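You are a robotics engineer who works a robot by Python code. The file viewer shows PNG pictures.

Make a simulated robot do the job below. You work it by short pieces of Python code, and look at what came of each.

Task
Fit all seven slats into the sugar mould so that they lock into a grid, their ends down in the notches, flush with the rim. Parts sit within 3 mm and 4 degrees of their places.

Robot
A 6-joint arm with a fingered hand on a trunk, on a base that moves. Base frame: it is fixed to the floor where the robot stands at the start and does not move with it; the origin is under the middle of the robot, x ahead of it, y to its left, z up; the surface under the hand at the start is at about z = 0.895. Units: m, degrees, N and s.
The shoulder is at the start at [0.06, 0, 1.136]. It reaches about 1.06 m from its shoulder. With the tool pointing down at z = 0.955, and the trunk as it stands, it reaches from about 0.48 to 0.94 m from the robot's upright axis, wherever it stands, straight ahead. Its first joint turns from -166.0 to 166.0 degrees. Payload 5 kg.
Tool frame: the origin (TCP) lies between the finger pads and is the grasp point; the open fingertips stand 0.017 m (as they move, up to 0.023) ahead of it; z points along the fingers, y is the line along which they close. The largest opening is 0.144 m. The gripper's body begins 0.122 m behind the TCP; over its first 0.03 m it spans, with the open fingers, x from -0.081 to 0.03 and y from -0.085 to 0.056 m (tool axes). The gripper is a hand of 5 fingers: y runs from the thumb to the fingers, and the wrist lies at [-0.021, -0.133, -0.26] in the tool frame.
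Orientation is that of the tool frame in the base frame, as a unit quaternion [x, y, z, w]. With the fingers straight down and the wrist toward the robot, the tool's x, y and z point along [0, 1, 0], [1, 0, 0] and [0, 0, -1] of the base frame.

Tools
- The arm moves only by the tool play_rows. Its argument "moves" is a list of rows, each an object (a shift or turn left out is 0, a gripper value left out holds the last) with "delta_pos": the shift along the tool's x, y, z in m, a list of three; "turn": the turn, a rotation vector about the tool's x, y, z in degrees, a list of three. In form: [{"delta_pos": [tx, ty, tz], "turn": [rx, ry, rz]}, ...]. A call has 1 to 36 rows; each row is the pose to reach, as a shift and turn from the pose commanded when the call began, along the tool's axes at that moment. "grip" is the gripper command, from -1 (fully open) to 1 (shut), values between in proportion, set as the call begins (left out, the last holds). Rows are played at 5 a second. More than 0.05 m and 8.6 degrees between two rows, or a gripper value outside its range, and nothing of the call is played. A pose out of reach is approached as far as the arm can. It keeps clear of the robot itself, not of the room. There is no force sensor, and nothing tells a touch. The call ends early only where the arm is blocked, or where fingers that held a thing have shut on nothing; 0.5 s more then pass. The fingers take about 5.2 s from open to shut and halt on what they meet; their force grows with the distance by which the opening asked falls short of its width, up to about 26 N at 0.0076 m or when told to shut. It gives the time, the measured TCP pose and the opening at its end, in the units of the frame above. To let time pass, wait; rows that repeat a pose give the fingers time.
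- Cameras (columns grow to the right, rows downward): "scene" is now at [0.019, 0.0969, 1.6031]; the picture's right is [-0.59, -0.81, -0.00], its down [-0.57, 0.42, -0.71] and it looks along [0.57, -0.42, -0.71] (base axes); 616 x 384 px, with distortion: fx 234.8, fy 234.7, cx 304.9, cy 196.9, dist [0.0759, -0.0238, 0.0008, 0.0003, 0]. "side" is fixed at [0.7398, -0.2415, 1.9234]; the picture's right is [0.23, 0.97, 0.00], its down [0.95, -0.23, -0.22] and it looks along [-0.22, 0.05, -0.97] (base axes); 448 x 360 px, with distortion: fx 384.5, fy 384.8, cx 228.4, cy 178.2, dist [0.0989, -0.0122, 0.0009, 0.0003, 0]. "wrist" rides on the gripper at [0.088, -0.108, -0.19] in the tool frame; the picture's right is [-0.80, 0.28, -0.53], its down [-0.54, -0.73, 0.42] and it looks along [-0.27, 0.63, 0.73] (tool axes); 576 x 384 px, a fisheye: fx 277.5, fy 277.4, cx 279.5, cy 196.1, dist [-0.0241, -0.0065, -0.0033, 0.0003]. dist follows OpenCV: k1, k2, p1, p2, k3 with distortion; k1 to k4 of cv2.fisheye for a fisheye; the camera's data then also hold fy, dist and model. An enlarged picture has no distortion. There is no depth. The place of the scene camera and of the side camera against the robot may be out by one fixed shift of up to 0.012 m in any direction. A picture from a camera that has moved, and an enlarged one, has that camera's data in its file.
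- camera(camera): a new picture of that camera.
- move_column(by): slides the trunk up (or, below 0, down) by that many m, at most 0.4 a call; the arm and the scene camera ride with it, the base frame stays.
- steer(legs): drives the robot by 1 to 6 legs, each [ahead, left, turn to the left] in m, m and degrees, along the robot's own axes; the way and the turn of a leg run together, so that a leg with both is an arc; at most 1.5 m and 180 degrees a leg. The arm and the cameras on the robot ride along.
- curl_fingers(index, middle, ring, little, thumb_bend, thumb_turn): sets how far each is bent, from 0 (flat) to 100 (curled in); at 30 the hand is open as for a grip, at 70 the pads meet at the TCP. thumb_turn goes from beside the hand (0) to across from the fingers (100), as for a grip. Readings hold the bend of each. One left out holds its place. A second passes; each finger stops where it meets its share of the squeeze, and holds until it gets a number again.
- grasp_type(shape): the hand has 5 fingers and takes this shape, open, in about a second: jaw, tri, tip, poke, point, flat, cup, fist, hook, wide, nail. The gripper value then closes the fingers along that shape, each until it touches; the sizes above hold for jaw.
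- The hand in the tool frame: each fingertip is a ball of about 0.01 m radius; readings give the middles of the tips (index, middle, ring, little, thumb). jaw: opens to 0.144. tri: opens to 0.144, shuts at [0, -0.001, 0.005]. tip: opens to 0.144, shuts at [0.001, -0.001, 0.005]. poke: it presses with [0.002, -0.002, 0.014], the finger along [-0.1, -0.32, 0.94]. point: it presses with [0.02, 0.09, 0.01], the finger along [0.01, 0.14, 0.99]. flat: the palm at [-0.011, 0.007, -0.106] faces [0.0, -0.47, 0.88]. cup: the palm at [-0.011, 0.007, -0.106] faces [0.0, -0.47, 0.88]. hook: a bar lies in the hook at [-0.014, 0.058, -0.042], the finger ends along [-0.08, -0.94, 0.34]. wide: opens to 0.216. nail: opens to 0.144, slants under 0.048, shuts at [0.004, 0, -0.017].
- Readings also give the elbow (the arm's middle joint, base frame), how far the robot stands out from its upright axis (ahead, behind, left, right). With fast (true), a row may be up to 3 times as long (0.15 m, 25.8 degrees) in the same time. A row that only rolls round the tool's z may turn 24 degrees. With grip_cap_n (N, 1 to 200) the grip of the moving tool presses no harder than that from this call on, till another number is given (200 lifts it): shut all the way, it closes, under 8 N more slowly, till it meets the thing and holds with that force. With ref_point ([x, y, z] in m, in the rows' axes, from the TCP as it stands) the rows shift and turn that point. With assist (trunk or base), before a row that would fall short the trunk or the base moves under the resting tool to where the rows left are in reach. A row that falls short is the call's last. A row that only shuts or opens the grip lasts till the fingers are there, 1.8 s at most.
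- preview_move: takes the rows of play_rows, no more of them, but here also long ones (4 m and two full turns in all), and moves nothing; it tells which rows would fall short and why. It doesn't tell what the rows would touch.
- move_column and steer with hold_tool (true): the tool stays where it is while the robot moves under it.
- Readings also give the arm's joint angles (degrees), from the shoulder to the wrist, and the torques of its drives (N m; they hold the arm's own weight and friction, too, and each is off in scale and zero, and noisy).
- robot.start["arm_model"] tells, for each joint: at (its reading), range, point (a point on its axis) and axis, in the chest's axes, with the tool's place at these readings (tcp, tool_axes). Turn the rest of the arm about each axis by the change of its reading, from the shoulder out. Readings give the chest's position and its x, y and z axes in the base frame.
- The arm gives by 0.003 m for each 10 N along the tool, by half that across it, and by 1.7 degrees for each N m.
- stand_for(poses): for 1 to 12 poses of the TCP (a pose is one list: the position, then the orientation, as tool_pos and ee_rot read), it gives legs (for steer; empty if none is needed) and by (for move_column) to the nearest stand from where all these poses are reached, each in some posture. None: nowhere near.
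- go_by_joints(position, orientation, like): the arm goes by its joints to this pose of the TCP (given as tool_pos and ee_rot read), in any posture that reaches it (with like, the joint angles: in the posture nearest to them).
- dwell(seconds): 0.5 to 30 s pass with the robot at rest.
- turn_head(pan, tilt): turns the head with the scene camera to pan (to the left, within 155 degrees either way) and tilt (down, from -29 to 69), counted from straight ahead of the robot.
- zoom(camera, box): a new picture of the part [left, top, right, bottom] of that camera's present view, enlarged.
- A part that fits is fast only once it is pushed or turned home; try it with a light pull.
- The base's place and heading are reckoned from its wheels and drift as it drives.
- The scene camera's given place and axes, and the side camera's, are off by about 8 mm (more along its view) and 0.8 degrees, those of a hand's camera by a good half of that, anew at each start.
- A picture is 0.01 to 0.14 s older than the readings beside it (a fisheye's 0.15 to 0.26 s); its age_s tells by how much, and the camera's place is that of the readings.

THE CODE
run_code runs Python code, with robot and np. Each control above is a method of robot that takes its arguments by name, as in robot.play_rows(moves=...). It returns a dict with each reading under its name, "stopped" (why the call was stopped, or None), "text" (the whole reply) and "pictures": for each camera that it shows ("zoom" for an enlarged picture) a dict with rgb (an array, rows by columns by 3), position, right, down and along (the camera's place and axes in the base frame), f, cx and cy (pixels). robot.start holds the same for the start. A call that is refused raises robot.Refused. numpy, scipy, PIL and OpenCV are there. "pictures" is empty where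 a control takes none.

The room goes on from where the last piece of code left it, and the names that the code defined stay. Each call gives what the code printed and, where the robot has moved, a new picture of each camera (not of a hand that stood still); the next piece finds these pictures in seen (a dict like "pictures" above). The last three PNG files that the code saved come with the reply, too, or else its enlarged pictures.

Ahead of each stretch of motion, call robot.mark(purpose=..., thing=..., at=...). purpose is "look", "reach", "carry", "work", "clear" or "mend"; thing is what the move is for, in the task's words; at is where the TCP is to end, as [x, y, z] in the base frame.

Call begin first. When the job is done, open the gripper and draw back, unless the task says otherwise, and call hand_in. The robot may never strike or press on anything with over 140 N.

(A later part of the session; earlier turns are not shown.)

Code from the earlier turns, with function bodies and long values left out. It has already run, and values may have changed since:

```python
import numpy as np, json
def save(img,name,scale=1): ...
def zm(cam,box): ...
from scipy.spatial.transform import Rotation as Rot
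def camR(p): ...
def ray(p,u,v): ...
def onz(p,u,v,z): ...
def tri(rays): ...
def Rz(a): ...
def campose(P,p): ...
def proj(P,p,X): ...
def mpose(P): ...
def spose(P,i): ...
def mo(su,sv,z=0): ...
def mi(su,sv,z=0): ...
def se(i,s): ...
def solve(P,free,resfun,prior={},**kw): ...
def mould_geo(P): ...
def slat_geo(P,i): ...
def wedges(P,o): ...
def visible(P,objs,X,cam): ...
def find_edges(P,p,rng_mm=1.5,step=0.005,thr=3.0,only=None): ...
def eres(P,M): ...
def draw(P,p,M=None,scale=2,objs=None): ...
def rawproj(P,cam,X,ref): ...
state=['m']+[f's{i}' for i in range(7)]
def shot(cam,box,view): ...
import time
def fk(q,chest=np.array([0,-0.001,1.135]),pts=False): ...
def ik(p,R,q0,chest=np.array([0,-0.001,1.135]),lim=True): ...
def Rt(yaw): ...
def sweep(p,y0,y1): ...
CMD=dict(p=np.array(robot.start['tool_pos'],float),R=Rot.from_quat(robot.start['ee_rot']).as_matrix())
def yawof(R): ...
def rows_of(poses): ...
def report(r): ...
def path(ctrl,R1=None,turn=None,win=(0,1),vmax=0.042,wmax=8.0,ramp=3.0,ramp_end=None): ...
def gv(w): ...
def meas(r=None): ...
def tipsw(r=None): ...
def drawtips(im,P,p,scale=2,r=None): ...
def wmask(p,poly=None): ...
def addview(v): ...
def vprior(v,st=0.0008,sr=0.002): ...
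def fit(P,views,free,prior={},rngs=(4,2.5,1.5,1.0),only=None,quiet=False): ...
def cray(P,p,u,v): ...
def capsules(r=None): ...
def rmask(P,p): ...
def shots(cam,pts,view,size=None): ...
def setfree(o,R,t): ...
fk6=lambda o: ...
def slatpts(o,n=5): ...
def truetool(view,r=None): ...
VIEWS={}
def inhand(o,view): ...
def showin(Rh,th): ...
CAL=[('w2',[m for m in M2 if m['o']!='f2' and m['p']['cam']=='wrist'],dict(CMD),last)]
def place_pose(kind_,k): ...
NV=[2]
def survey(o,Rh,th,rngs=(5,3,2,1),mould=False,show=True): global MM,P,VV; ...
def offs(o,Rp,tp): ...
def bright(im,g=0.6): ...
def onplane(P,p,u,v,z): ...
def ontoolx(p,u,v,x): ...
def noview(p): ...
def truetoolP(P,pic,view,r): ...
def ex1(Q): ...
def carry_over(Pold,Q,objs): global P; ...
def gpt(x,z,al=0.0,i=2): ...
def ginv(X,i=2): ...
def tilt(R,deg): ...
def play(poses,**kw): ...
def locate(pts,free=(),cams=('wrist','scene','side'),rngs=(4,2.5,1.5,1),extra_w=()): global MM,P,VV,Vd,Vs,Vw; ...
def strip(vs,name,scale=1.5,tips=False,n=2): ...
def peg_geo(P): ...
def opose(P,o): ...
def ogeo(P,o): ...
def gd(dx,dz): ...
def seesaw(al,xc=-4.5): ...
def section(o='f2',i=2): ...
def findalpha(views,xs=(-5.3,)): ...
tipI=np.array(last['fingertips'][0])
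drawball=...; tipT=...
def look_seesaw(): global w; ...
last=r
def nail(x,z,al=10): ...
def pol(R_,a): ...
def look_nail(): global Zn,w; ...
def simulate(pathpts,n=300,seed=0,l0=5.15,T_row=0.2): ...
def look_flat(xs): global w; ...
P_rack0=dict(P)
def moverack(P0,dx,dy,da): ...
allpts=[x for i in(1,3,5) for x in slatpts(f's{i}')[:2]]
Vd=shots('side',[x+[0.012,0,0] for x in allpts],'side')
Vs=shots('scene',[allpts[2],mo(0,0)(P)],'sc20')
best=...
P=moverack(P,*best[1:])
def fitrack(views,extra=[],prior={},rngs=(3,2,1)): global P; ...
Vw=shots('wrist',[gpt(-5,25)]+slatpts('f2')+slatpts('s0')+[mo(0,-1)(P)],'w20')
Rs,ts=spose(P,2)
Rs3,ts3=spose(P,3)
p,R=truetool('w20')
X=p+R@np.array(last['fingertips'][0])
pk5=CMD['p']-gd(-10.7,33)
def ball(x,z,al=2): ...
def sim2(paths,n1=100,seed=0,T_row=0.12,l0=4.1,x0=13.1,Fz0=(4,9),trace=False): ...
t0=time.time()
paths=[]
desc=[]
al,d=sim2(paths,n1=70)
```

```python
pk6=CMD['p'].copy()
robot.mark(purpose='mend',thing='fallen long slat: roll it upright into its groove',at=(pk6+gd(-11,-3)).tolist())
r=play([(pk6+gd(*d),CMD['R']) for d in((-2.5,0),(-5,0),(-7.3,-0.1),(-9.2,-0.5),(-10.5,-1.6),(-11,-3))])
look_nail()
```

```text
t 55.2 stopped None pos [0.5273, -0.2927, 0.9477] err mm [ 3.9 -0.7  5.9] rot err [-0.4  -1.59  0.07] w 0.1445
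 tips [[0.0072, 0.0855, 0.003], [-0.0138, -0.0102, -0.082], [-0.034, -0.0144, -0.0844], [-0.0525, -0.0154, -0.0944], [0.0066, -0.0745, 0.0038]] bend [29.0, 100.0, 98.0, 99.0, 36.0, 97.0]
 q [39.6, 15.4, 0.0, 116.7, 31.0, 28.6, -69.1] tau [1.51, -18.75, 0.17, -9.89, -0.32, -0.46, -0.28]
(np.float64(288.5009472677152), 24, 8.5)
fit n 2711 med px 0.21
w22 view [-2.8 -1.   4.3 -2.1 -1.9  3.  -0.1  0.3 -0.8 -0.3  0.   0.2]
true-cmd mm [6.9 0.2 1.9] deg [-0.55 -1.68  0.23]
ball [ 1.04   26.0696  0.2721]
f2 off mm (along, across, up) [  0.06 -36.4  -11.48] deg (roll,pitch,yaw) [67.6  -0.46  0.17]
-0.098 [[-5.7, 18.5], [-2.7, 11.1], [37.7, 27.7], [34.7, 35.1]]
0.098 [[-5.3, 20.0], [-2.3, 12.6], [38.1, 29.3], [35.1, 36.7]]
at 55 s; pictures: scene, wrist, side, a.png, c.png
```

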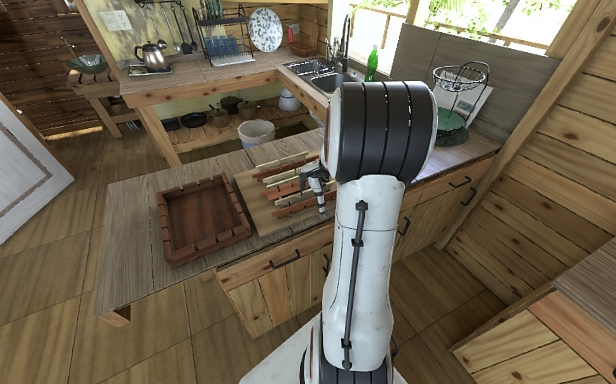

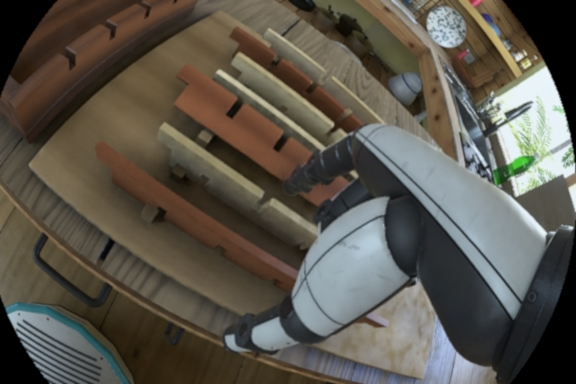

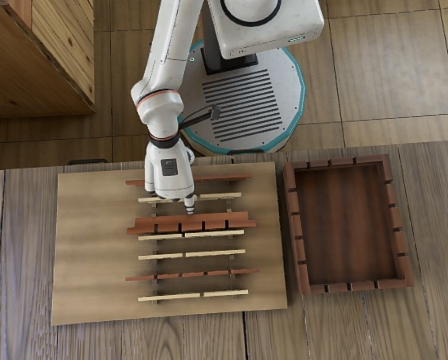

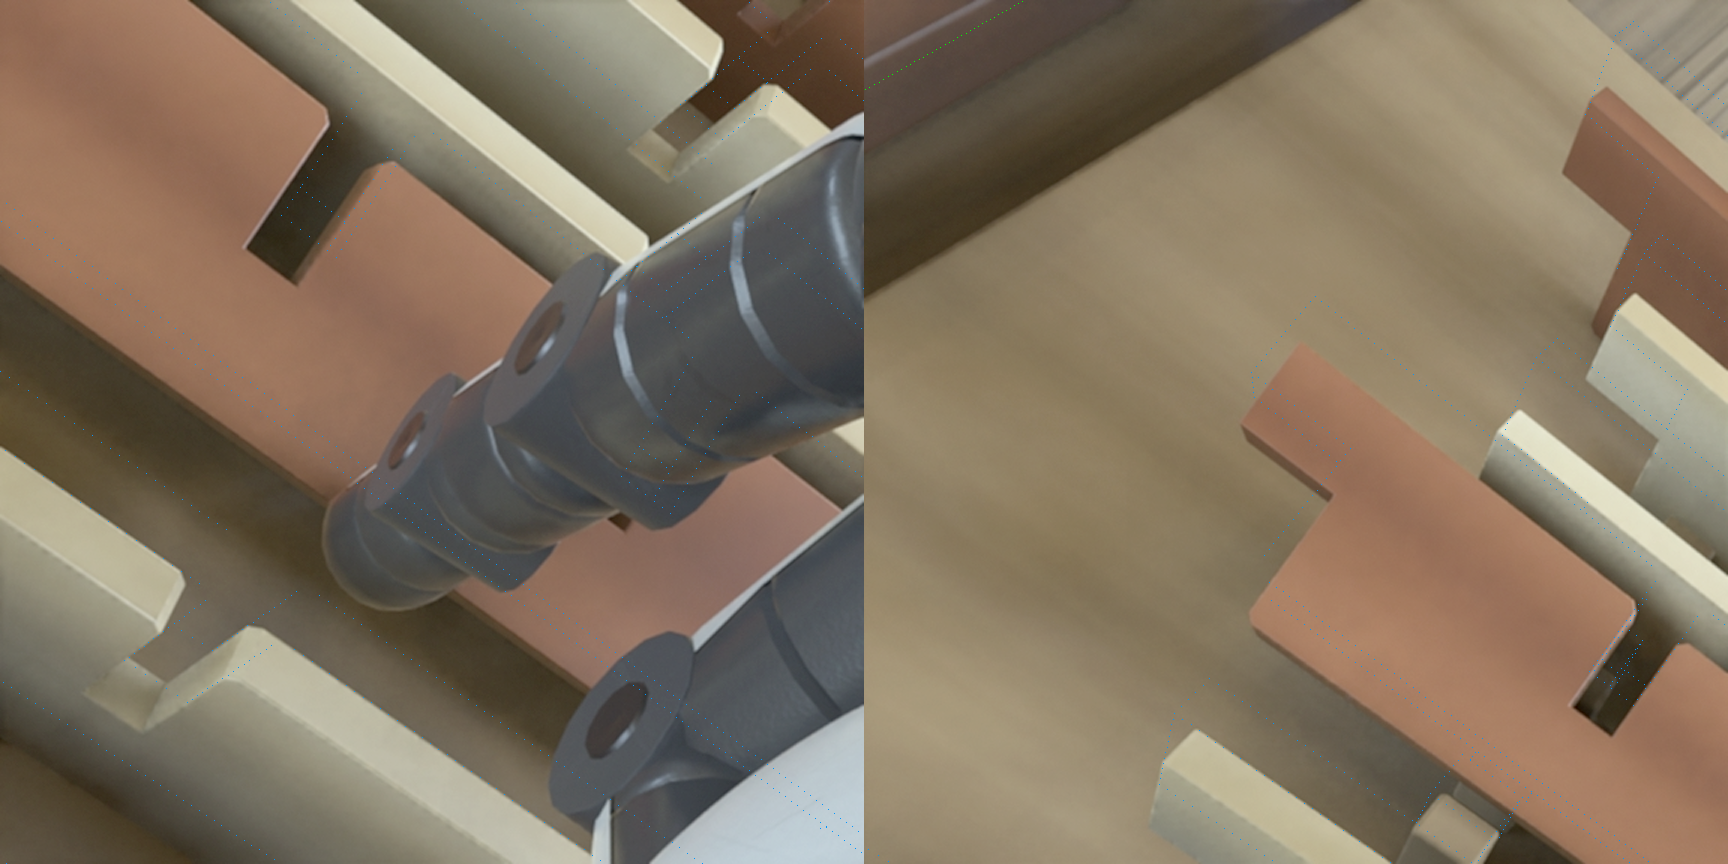

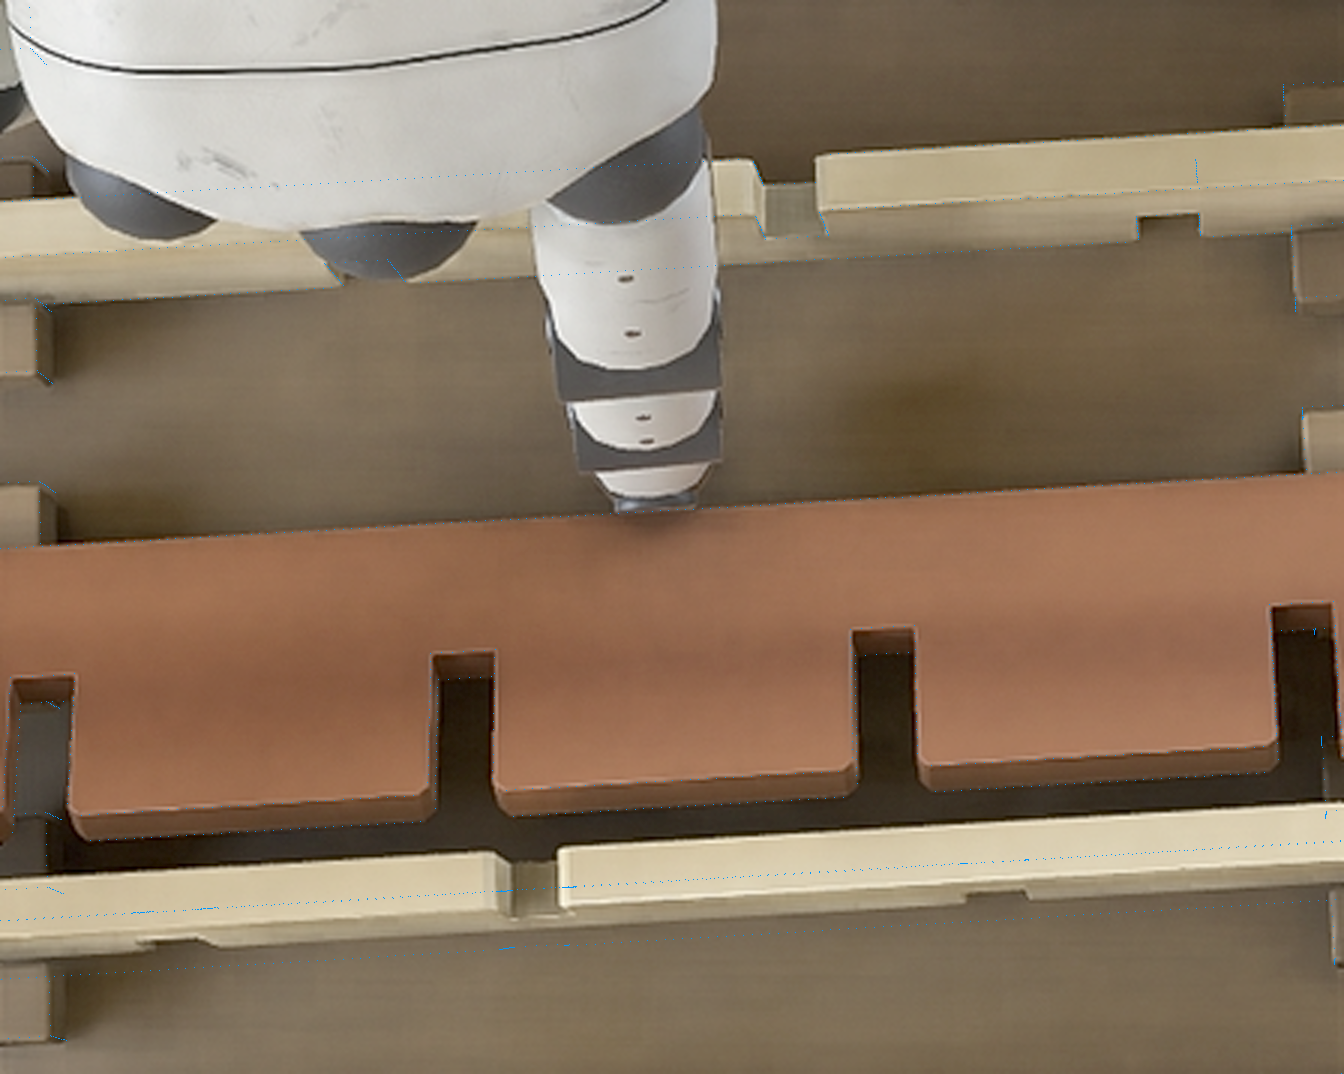

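```python
CAL.pop()
rr=robot.camera(camera='wrist');print({k:v for k,v in rr.items() if k!='pictures'});print(rr['pictures']['wrist']['position'],Vw[0]['position'],last['pictures'].get('wrist',{}).get('position'))
Zn=[shot('wrist',[165,45,335,215],None),shot('scene',[255,155,335,215],None),shot('side',[150,190,225,250],None)]
save(bright(Zn[0]['rgb']),'a.png',2);save(bright(Zn[1]['rgb']),'b.png',2);save(bright(Zn[2]['rgb']),'c.png',3)
```

```text
{'stopped': None, 'text': 'taken', 'taken': ''}
[ 0.4511 -0.193   1.1418] [ 0.4511 -0.193   1.1418] None
at 55 s; pictures: a.png, b.png, c.png
```

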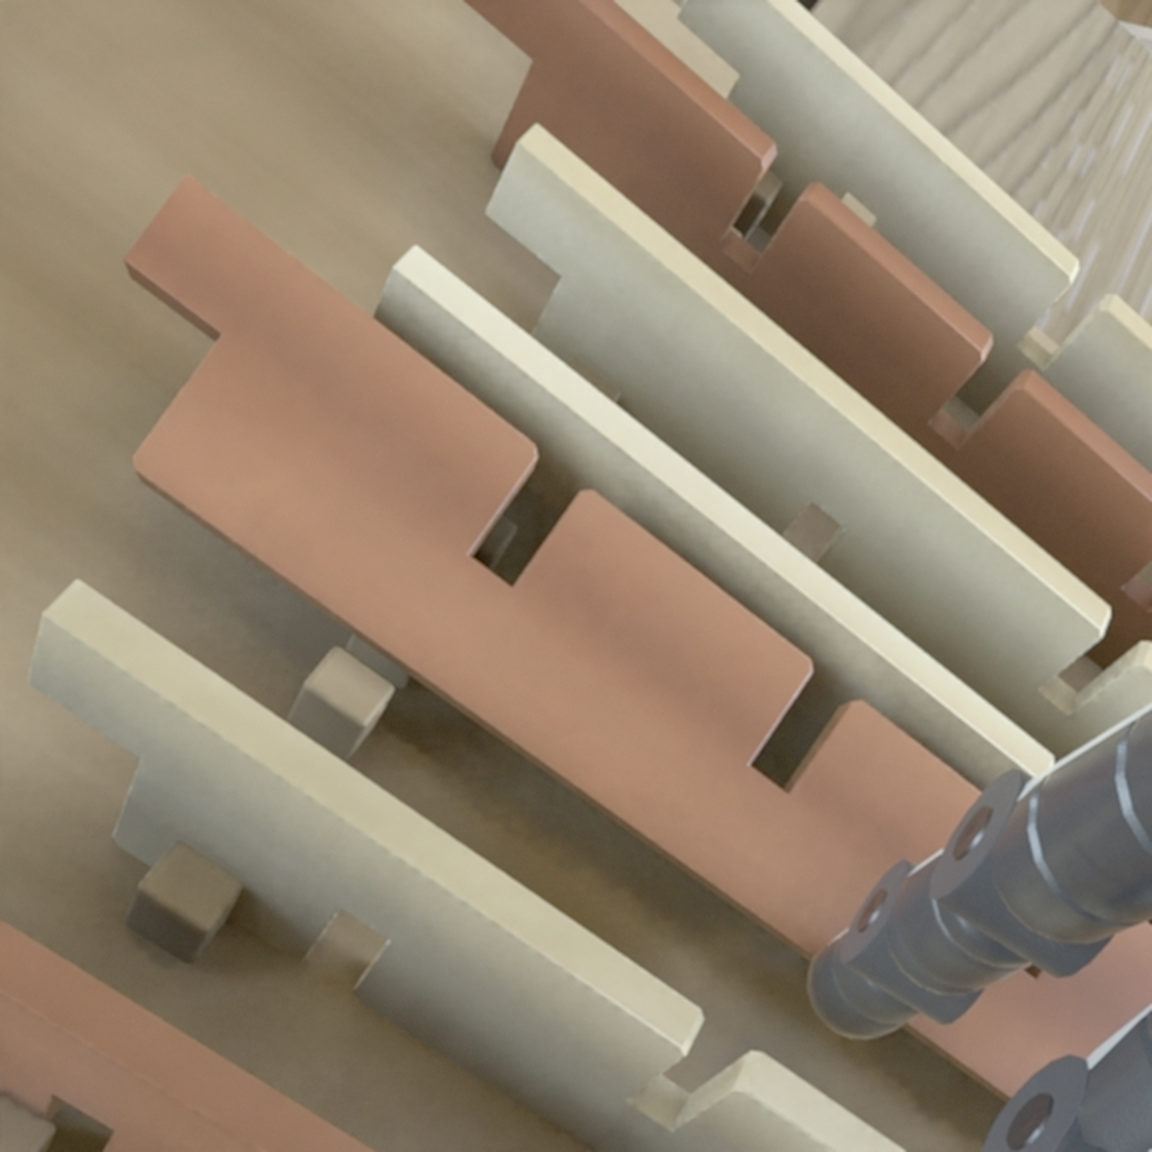

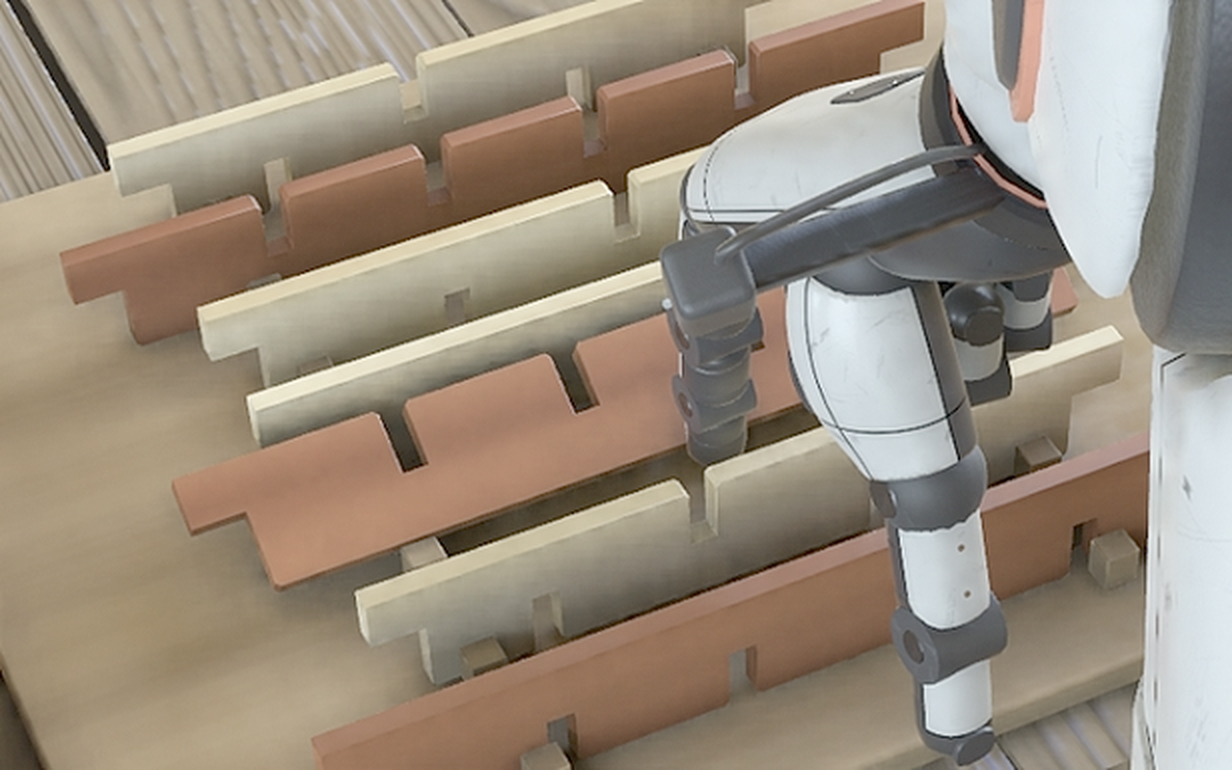

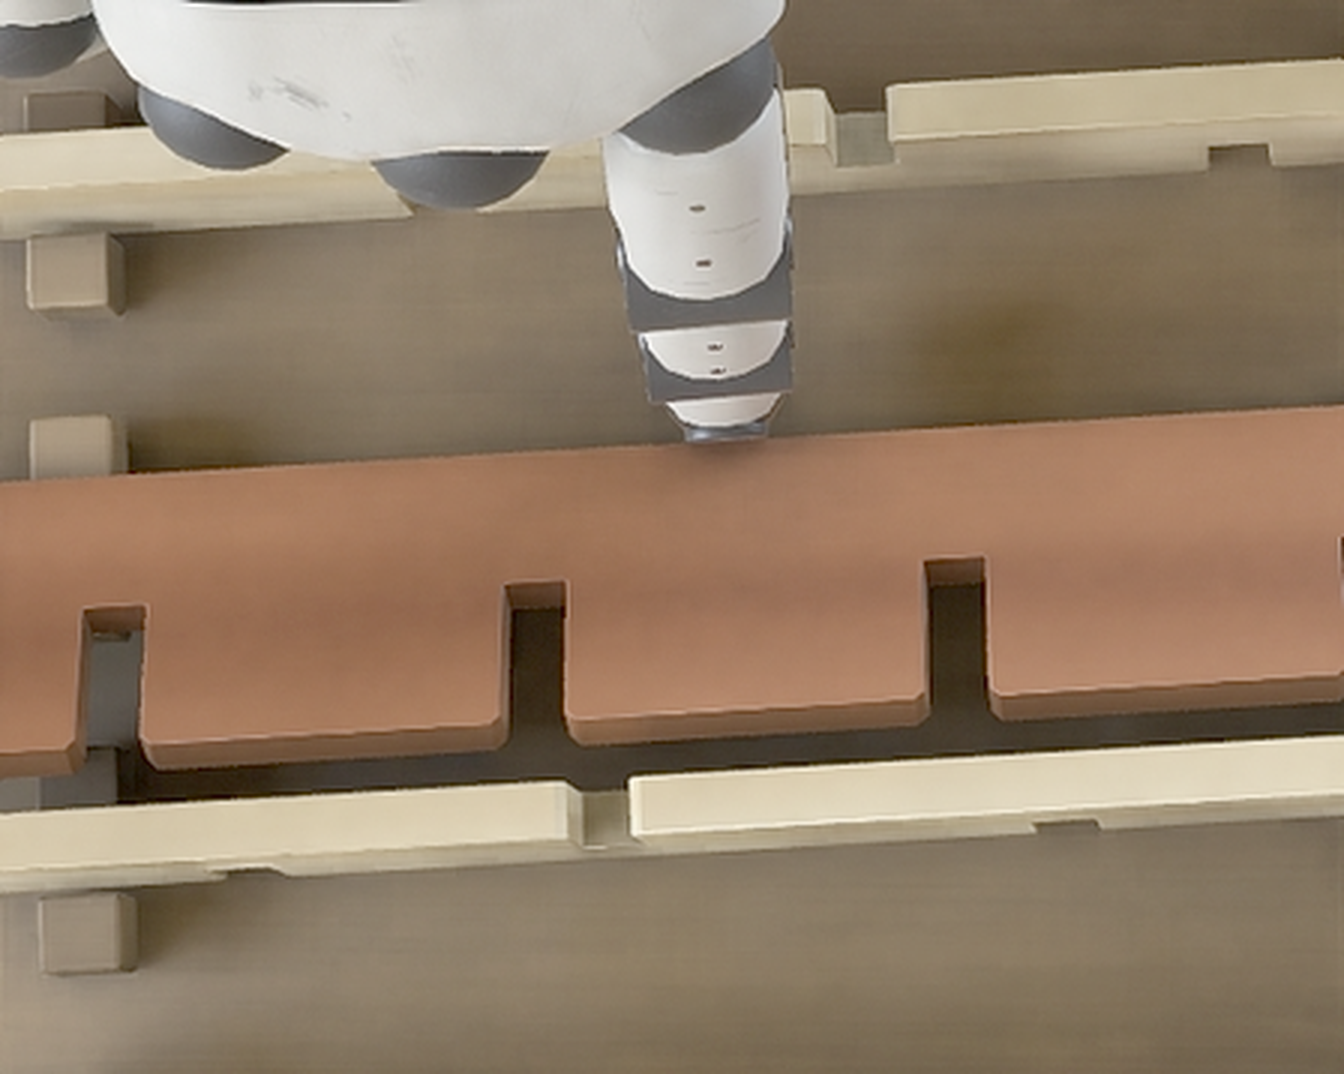

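```python
r=robot.dwell(seconds=0.5);last=r;report(r)
setfree('f3',*spose(P,3))
look_nail()
```

```text
t 55.9 stopped None pos [0.5231, -0.2913, 0.9422] err mm [-0.3  0.7  0.4] rot err [-0.02  0.08  0.06] w 0.1449
 tips [[0.009, 0.0838, 0.0029], [-0.0138, -0.0102, -0.082], [-0.034, -0.0144, -0.0844], [-0.0525, -0.0154, -0.0944], [0.007, -0.0757, 0.0046]] bend [28.0, 100.0, 98.0, 99.0, 35.0, 96.0]
 q [39.3, 16.0, 0.0, 116.2, 27.8, 29.2, -66.2] tau [-0.89, -23.08, -0.52, -15.16, 0.46, -0.55, 0.01]
(np.float64(230.93798497123225), 0, 4.5)
fit n 3350 med px 0.33
w23 view [ 0.5  0.1 -0.9 -0.4  1.1  0.1 -0.   0.1 -0.6  0.  -0.1  0.2]
true-cmd mm [-0.7  0.8  1.2] deg [0.04 0.09 0.1 ]
ball [-8.5581 23.0901  1.0813]
f2 off mm (along, across, up) [ -0.02 -45.07 -25.84] deg (roll,pitch,yaw) [89.11  0.05 -0.21]
-0.098 [[1.2, 21.4], [1.3, 13.4], [45.0, 14.1], [44.8, 22.1]]
0.098 [[1.5, 20.9], [1.6, 12.9], [45.3, 13.6], [45.2, 21.6]]
at 56 s; pictures: scene, wrist, side, a.png, c.png
```

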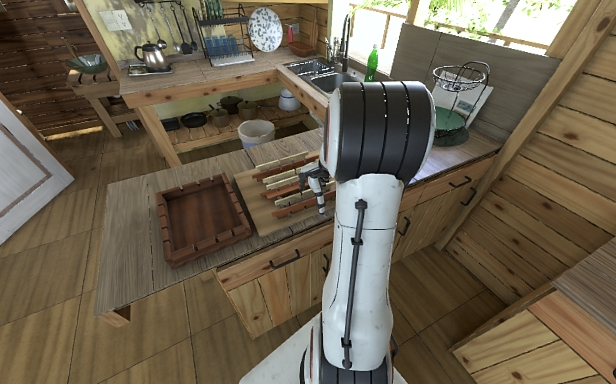

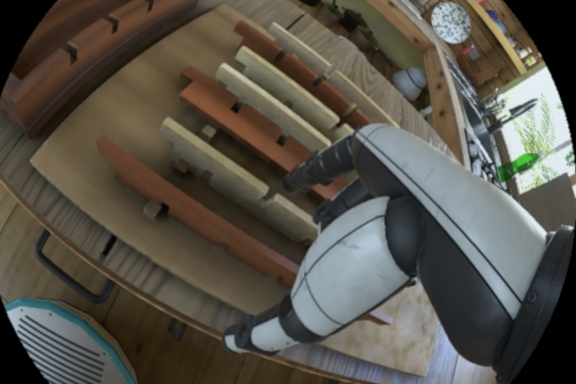

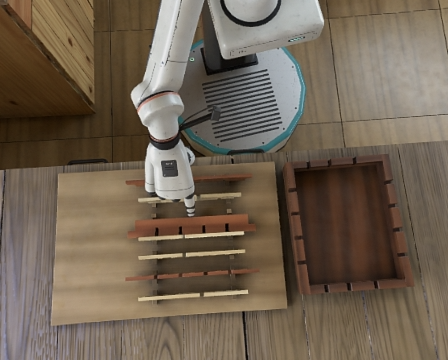

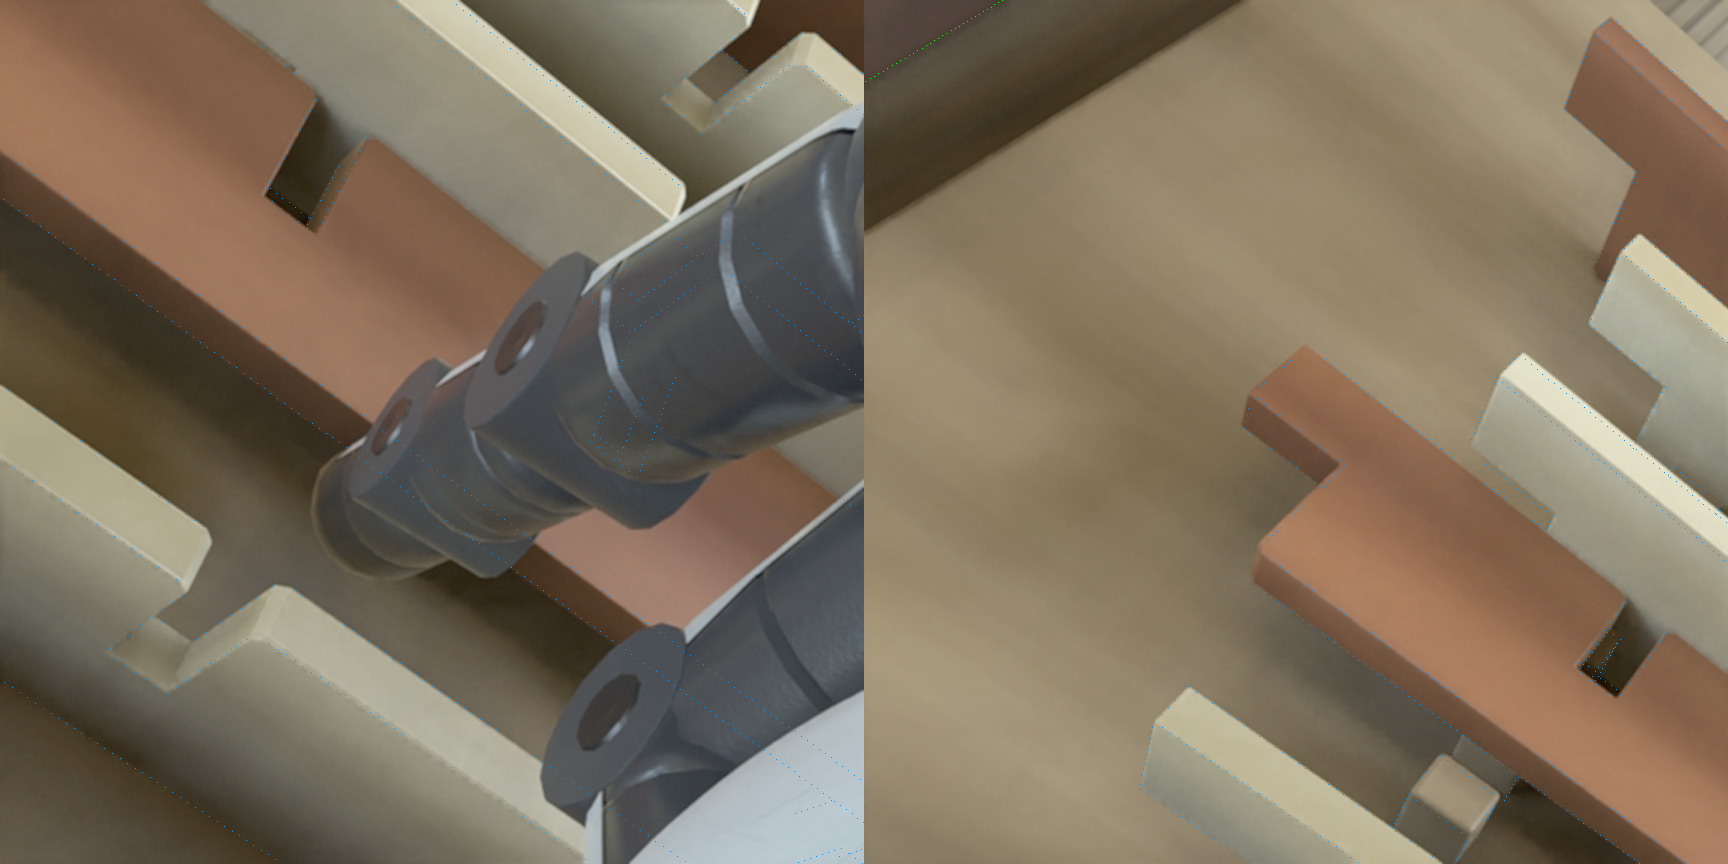

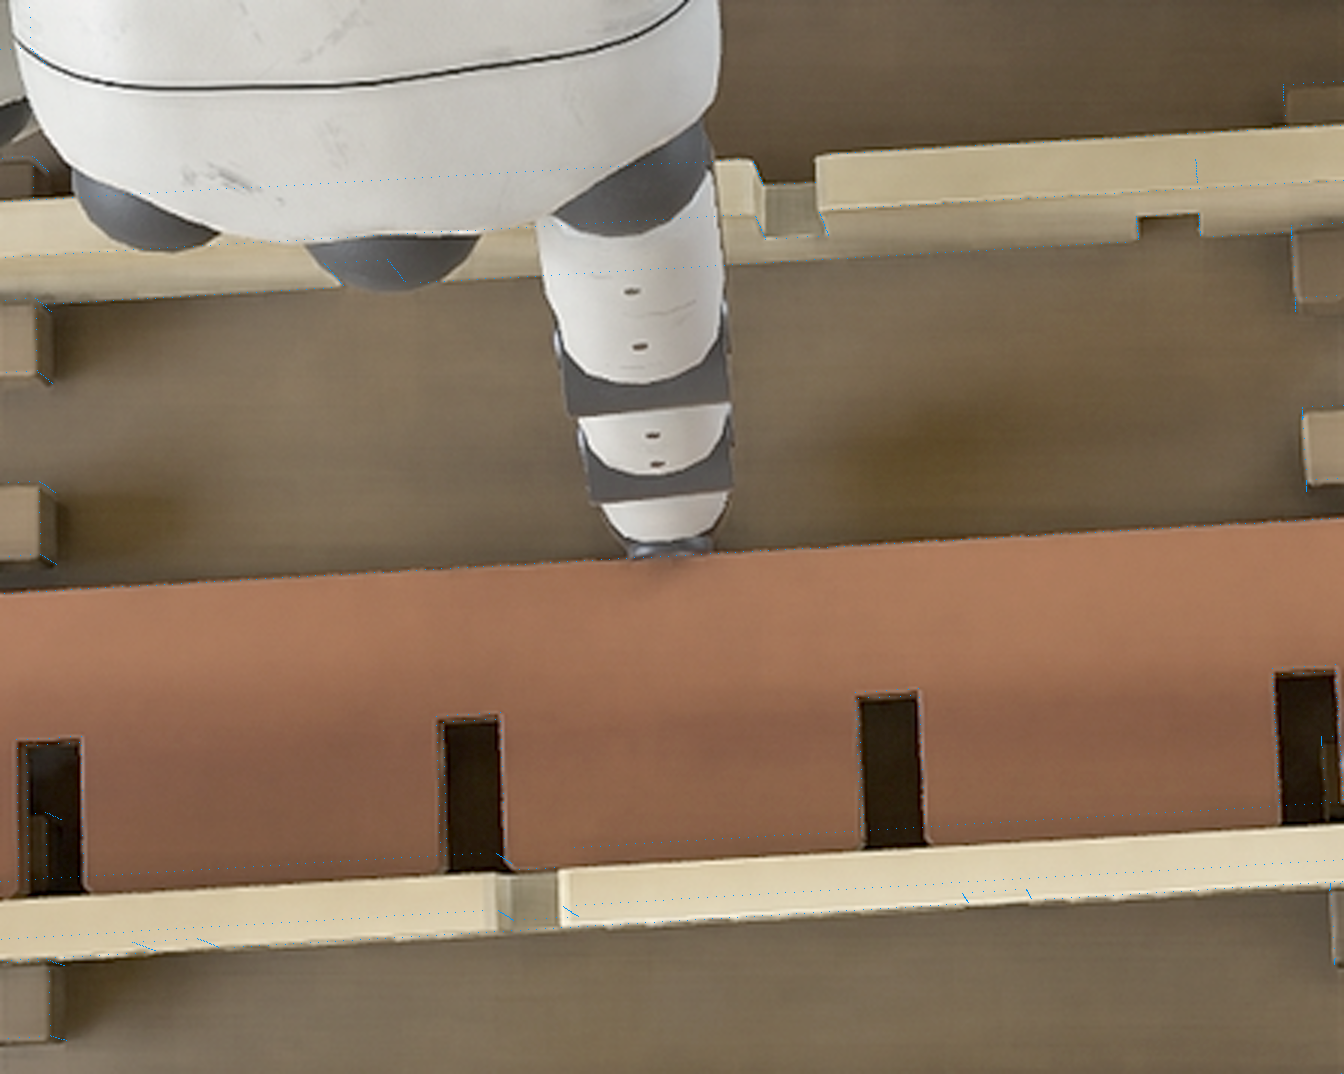

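```python
Rs5,ts5=spose(P,5);Rg5=tilt(Rt(np.degrees(P['s5a'])-90),-3)
robot.mark(purpose='reach',thing='long slat with slots up (standing)',at=gpt(0,34.7,0,5).tolist())
p0=CMD['p'].copy();hi=gpt(-25,120,0,5)
po=[(p0+gd(-5,0),CMD['R']),(p0+gd(-9,2),CMD['R'])]
_c=dict(CMD);CMD['p']=po[-1][0]
po+=path([p0+gd(-9,40),p0+gd(-9,85),hi+gd(-60,8),hi],Rg5,win=(0.3,1),vmax=0.035,ramp=2)
CMD.update(_c)
clear=[(np.round(ginv(p_+R_@tipI)[:2]),np.round(ginv(p_+R_@tipT)[:2])) for p_,R_ in po]
ok=all((a[1]>70 or a[0]<-4) and (b[1]>70 or b[0]<-120) for a,b in clear);print(clear,ok)
if ok:
    r=play(po)
    r=robot.grasp_type(shape='tri');last=r;report(r)
    tgt=gpt(-2,43.7+24,0,5)
    r=play(path([tgt+[0,0,0.025],tgt],vmax=0.007,ramp=2),grip=gv(0.016))
```

```text
[(array([-7., 25.]), array([-171.,   40.])), (array([-11.,  27.]), array([-175.,   42.])), (array([-11.,  35.]), array([-175.,   50.])), (array([-11.,  59.]), array([-175.,   74.])), (array([-11.,  91.]), array([-174.,  106.])), (array([ 15., 107.]), array([-148.,  122.])), (array([ 47., 115.]), array([-116.,  125.])), (array([ 80., 119.]), array([-84., 125.])), (array([112., 123.]), array([-52., 123.])), (array([144., 126.]), array([-20., 121.])), (array([176., 127.]), array([ 12., 116.])), (array([200., 126.]), array([ 36., 113.])), (array([208., 125.]), array([ 44., 112.]))] True
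t 59.0 stopped None pos [0.7308, -0.3187, 1.0269] err mm [-0.4  1.4  0.2] rot err [-0.04  0.24  0.18] w 0.1448
 tips [[0.0083, 0.0836, 0.0045], [-0.0138, -0.0102, -0.082], [-0.034, -0.0144, -0.0844], [-0.0525, -0.0154, -0.0944], [0.0068, -0.0752, 0.0036]] bend [28.0, 100.0, 98.0, 99.0, 35.0, 96.0]
 q [30.9, 31.8, 0.0, 82.7, 17.5, 35.1, -48.6] tau [-0.55, -32.47, -0.2, -18.42, 0.66, -1.32, -0.11]
t 59.9 stopped None pos [0.7309, -0.3189, 1.0266] err mm [-0.3  1.2 -0.1] rot err [-0.12  0.16  0.09] w 0.1383
 tips [[0.0117, 0.0818, 0.0048], [-0.0125, 0.0775, 0.0062], [-0.0352, -0.011, -0.0794], [-0.0524, -0.0139, -0.0896], [0.0013, -0.0821, 0.0036]] bend [30.0, 32.0, 96.0, 97.0, 30.0, 98.0]
 q [30.9, 31.7, 0.0, 82.9, 17.9, 34.9, -48.8] tau [-0.26, -32.89, -0.52, -18.23, 0.69, -1.49, -0.24]
t 62.6 stopped None pos [0.754, -0.3244, 0.9747] err mm [ 0.2 -0.2  0.3] rot err [-0.12  0.16  0.09] w 0.0156
 tips [[0.0123, 0.0179, 0.0056], [-0.0126, 0.0181, 0.0056], [-0.0353, -0.0103, -0.0785], [-0.0522, -0.0116, -0.0867], [0.0007, -0.0199, 0.0044]] bend [65.0, 66.0, 95.0, 96.0, 65.0, 100.0]
 q [30.3, 38.3, 0.0, 79.9, 21.5, 30.8, -50.2] tau [0.03, -34.0, -0.27, -18.1, 0.58, -1.2, -0.07]
at 63 s; pictures: scene, wrist, side
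```

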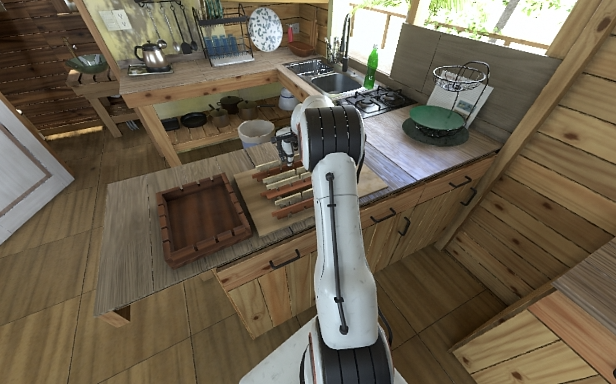

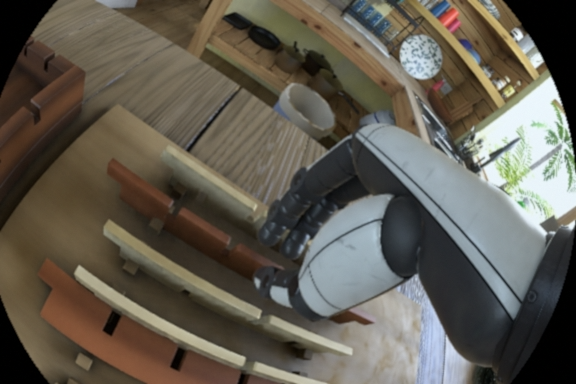

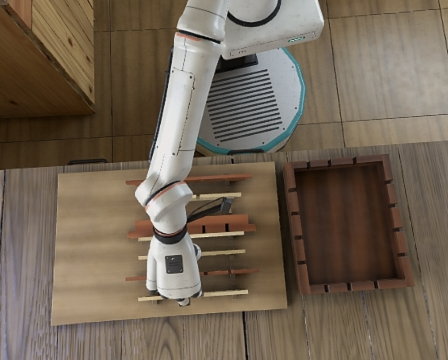

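```python
setfree('f2',Rs@Rot.from_rotvec([np.pi/2,0,0]).as_matrix(),gpt(44,18.2))
w=locate([gpt(0,55,0,5)]+slatpts('s5'),free=['f2','f3'],extra_w=slatpts('f3')+[mo(0.7,-1)(P)],rngs=(3,2,1))
p,R=truetool(w);T=np.array(last['fingertips'])[[0,1,4]]@R.T+p;print(ginv(T,5),ginv(p,5));section();offs('f3',*spose(P,3))
FW=shot('wrist',[235,170,375,320],w)
save(drawball(FW,T,2),'a.png');save(drawball(Vs[0],T),'b.png');save(drawball(Vd[0],T,2),'c.png')
```

```text
fit n 2116 med px 0.3
w24 view [ 0.2  0.3 -1.3  3.2  2.   2.7 -0.1 -0.1  0.2  0.1 -0.1 -0.4]
true-cmd mm [-1.5  0.   0.8] deg [-0.15  0.42  0.15]
[[ 14.629   63.6817  12.0713]
 [ 14.8933  63.7866 -12.8279]
 [-23.1562  63.2028   0.3715]] [-3.4757 68.5076 -0.2571]
-0.098 [[1.8, 22.7], [1.7, 14.7], [45.4, 14.4], [45.5, 22.4]]
0.098 [[1.8, 22.5], [1.8, 14.5], [45.5, 14.3], [45.5, 22.3]]
f3 off mm (along, across, up) [2.03 0.14 2.52] deg (roll,pitch,yaw) [-1.15 -0.54  0.01]
at 63 s; pictures: a.png, b.png, c.png
```

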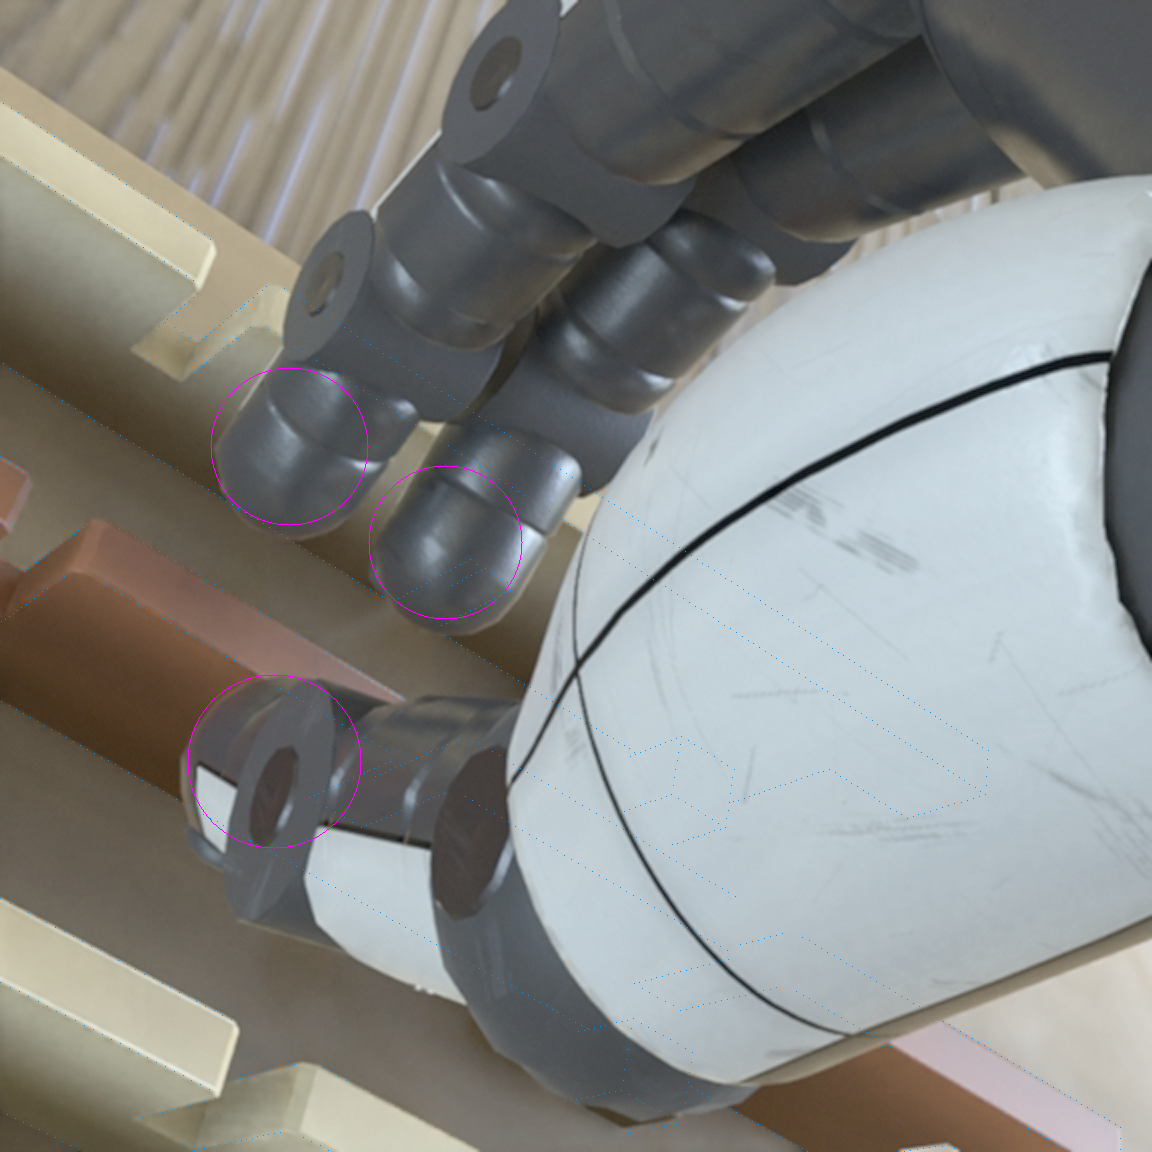

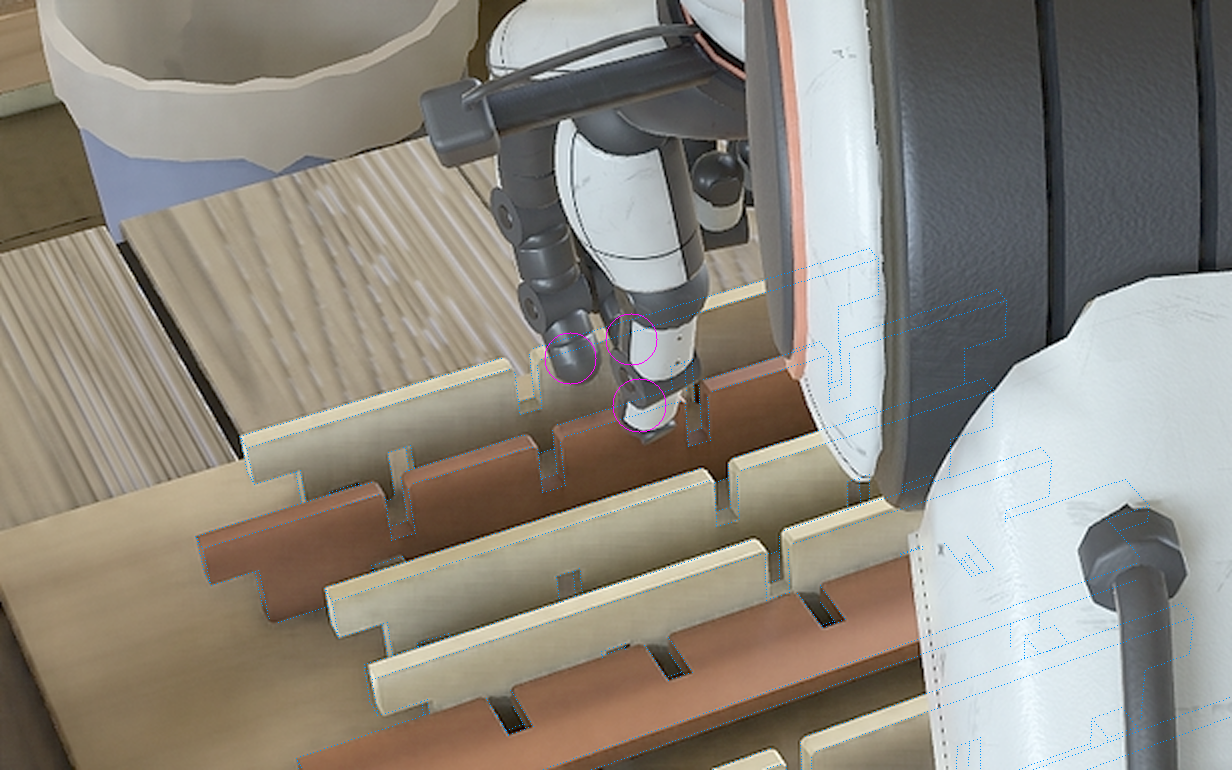

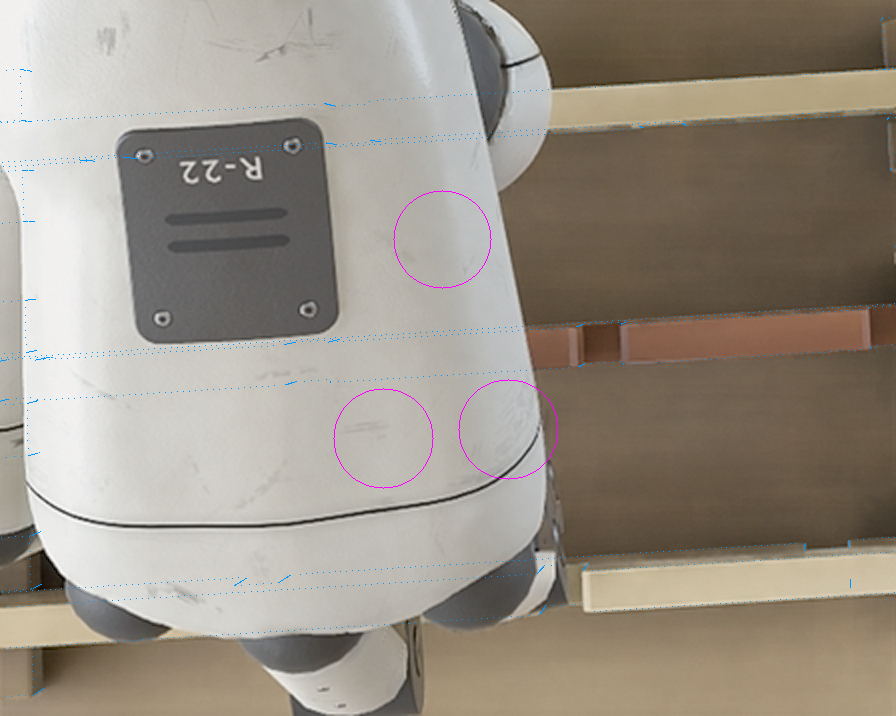

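```python
setfree('f3',*spose(P,3))
G=[shot('side',[160,280,210,320],'side'),shot('scene',[268,135,316,175],f'sc{NV[0]}'),shot('wrist',[250,165,350,265],w)]
save(bright(G[0]['rgb']),'a.png',2.5);save(bright(G[1]['rgb'],0.5),'b.png',2.5);save(bright(G[2]['rgb'],0.5),'c.png',2)
```

```text
at 63 s; pictures: a.png, b.png, c.png
```

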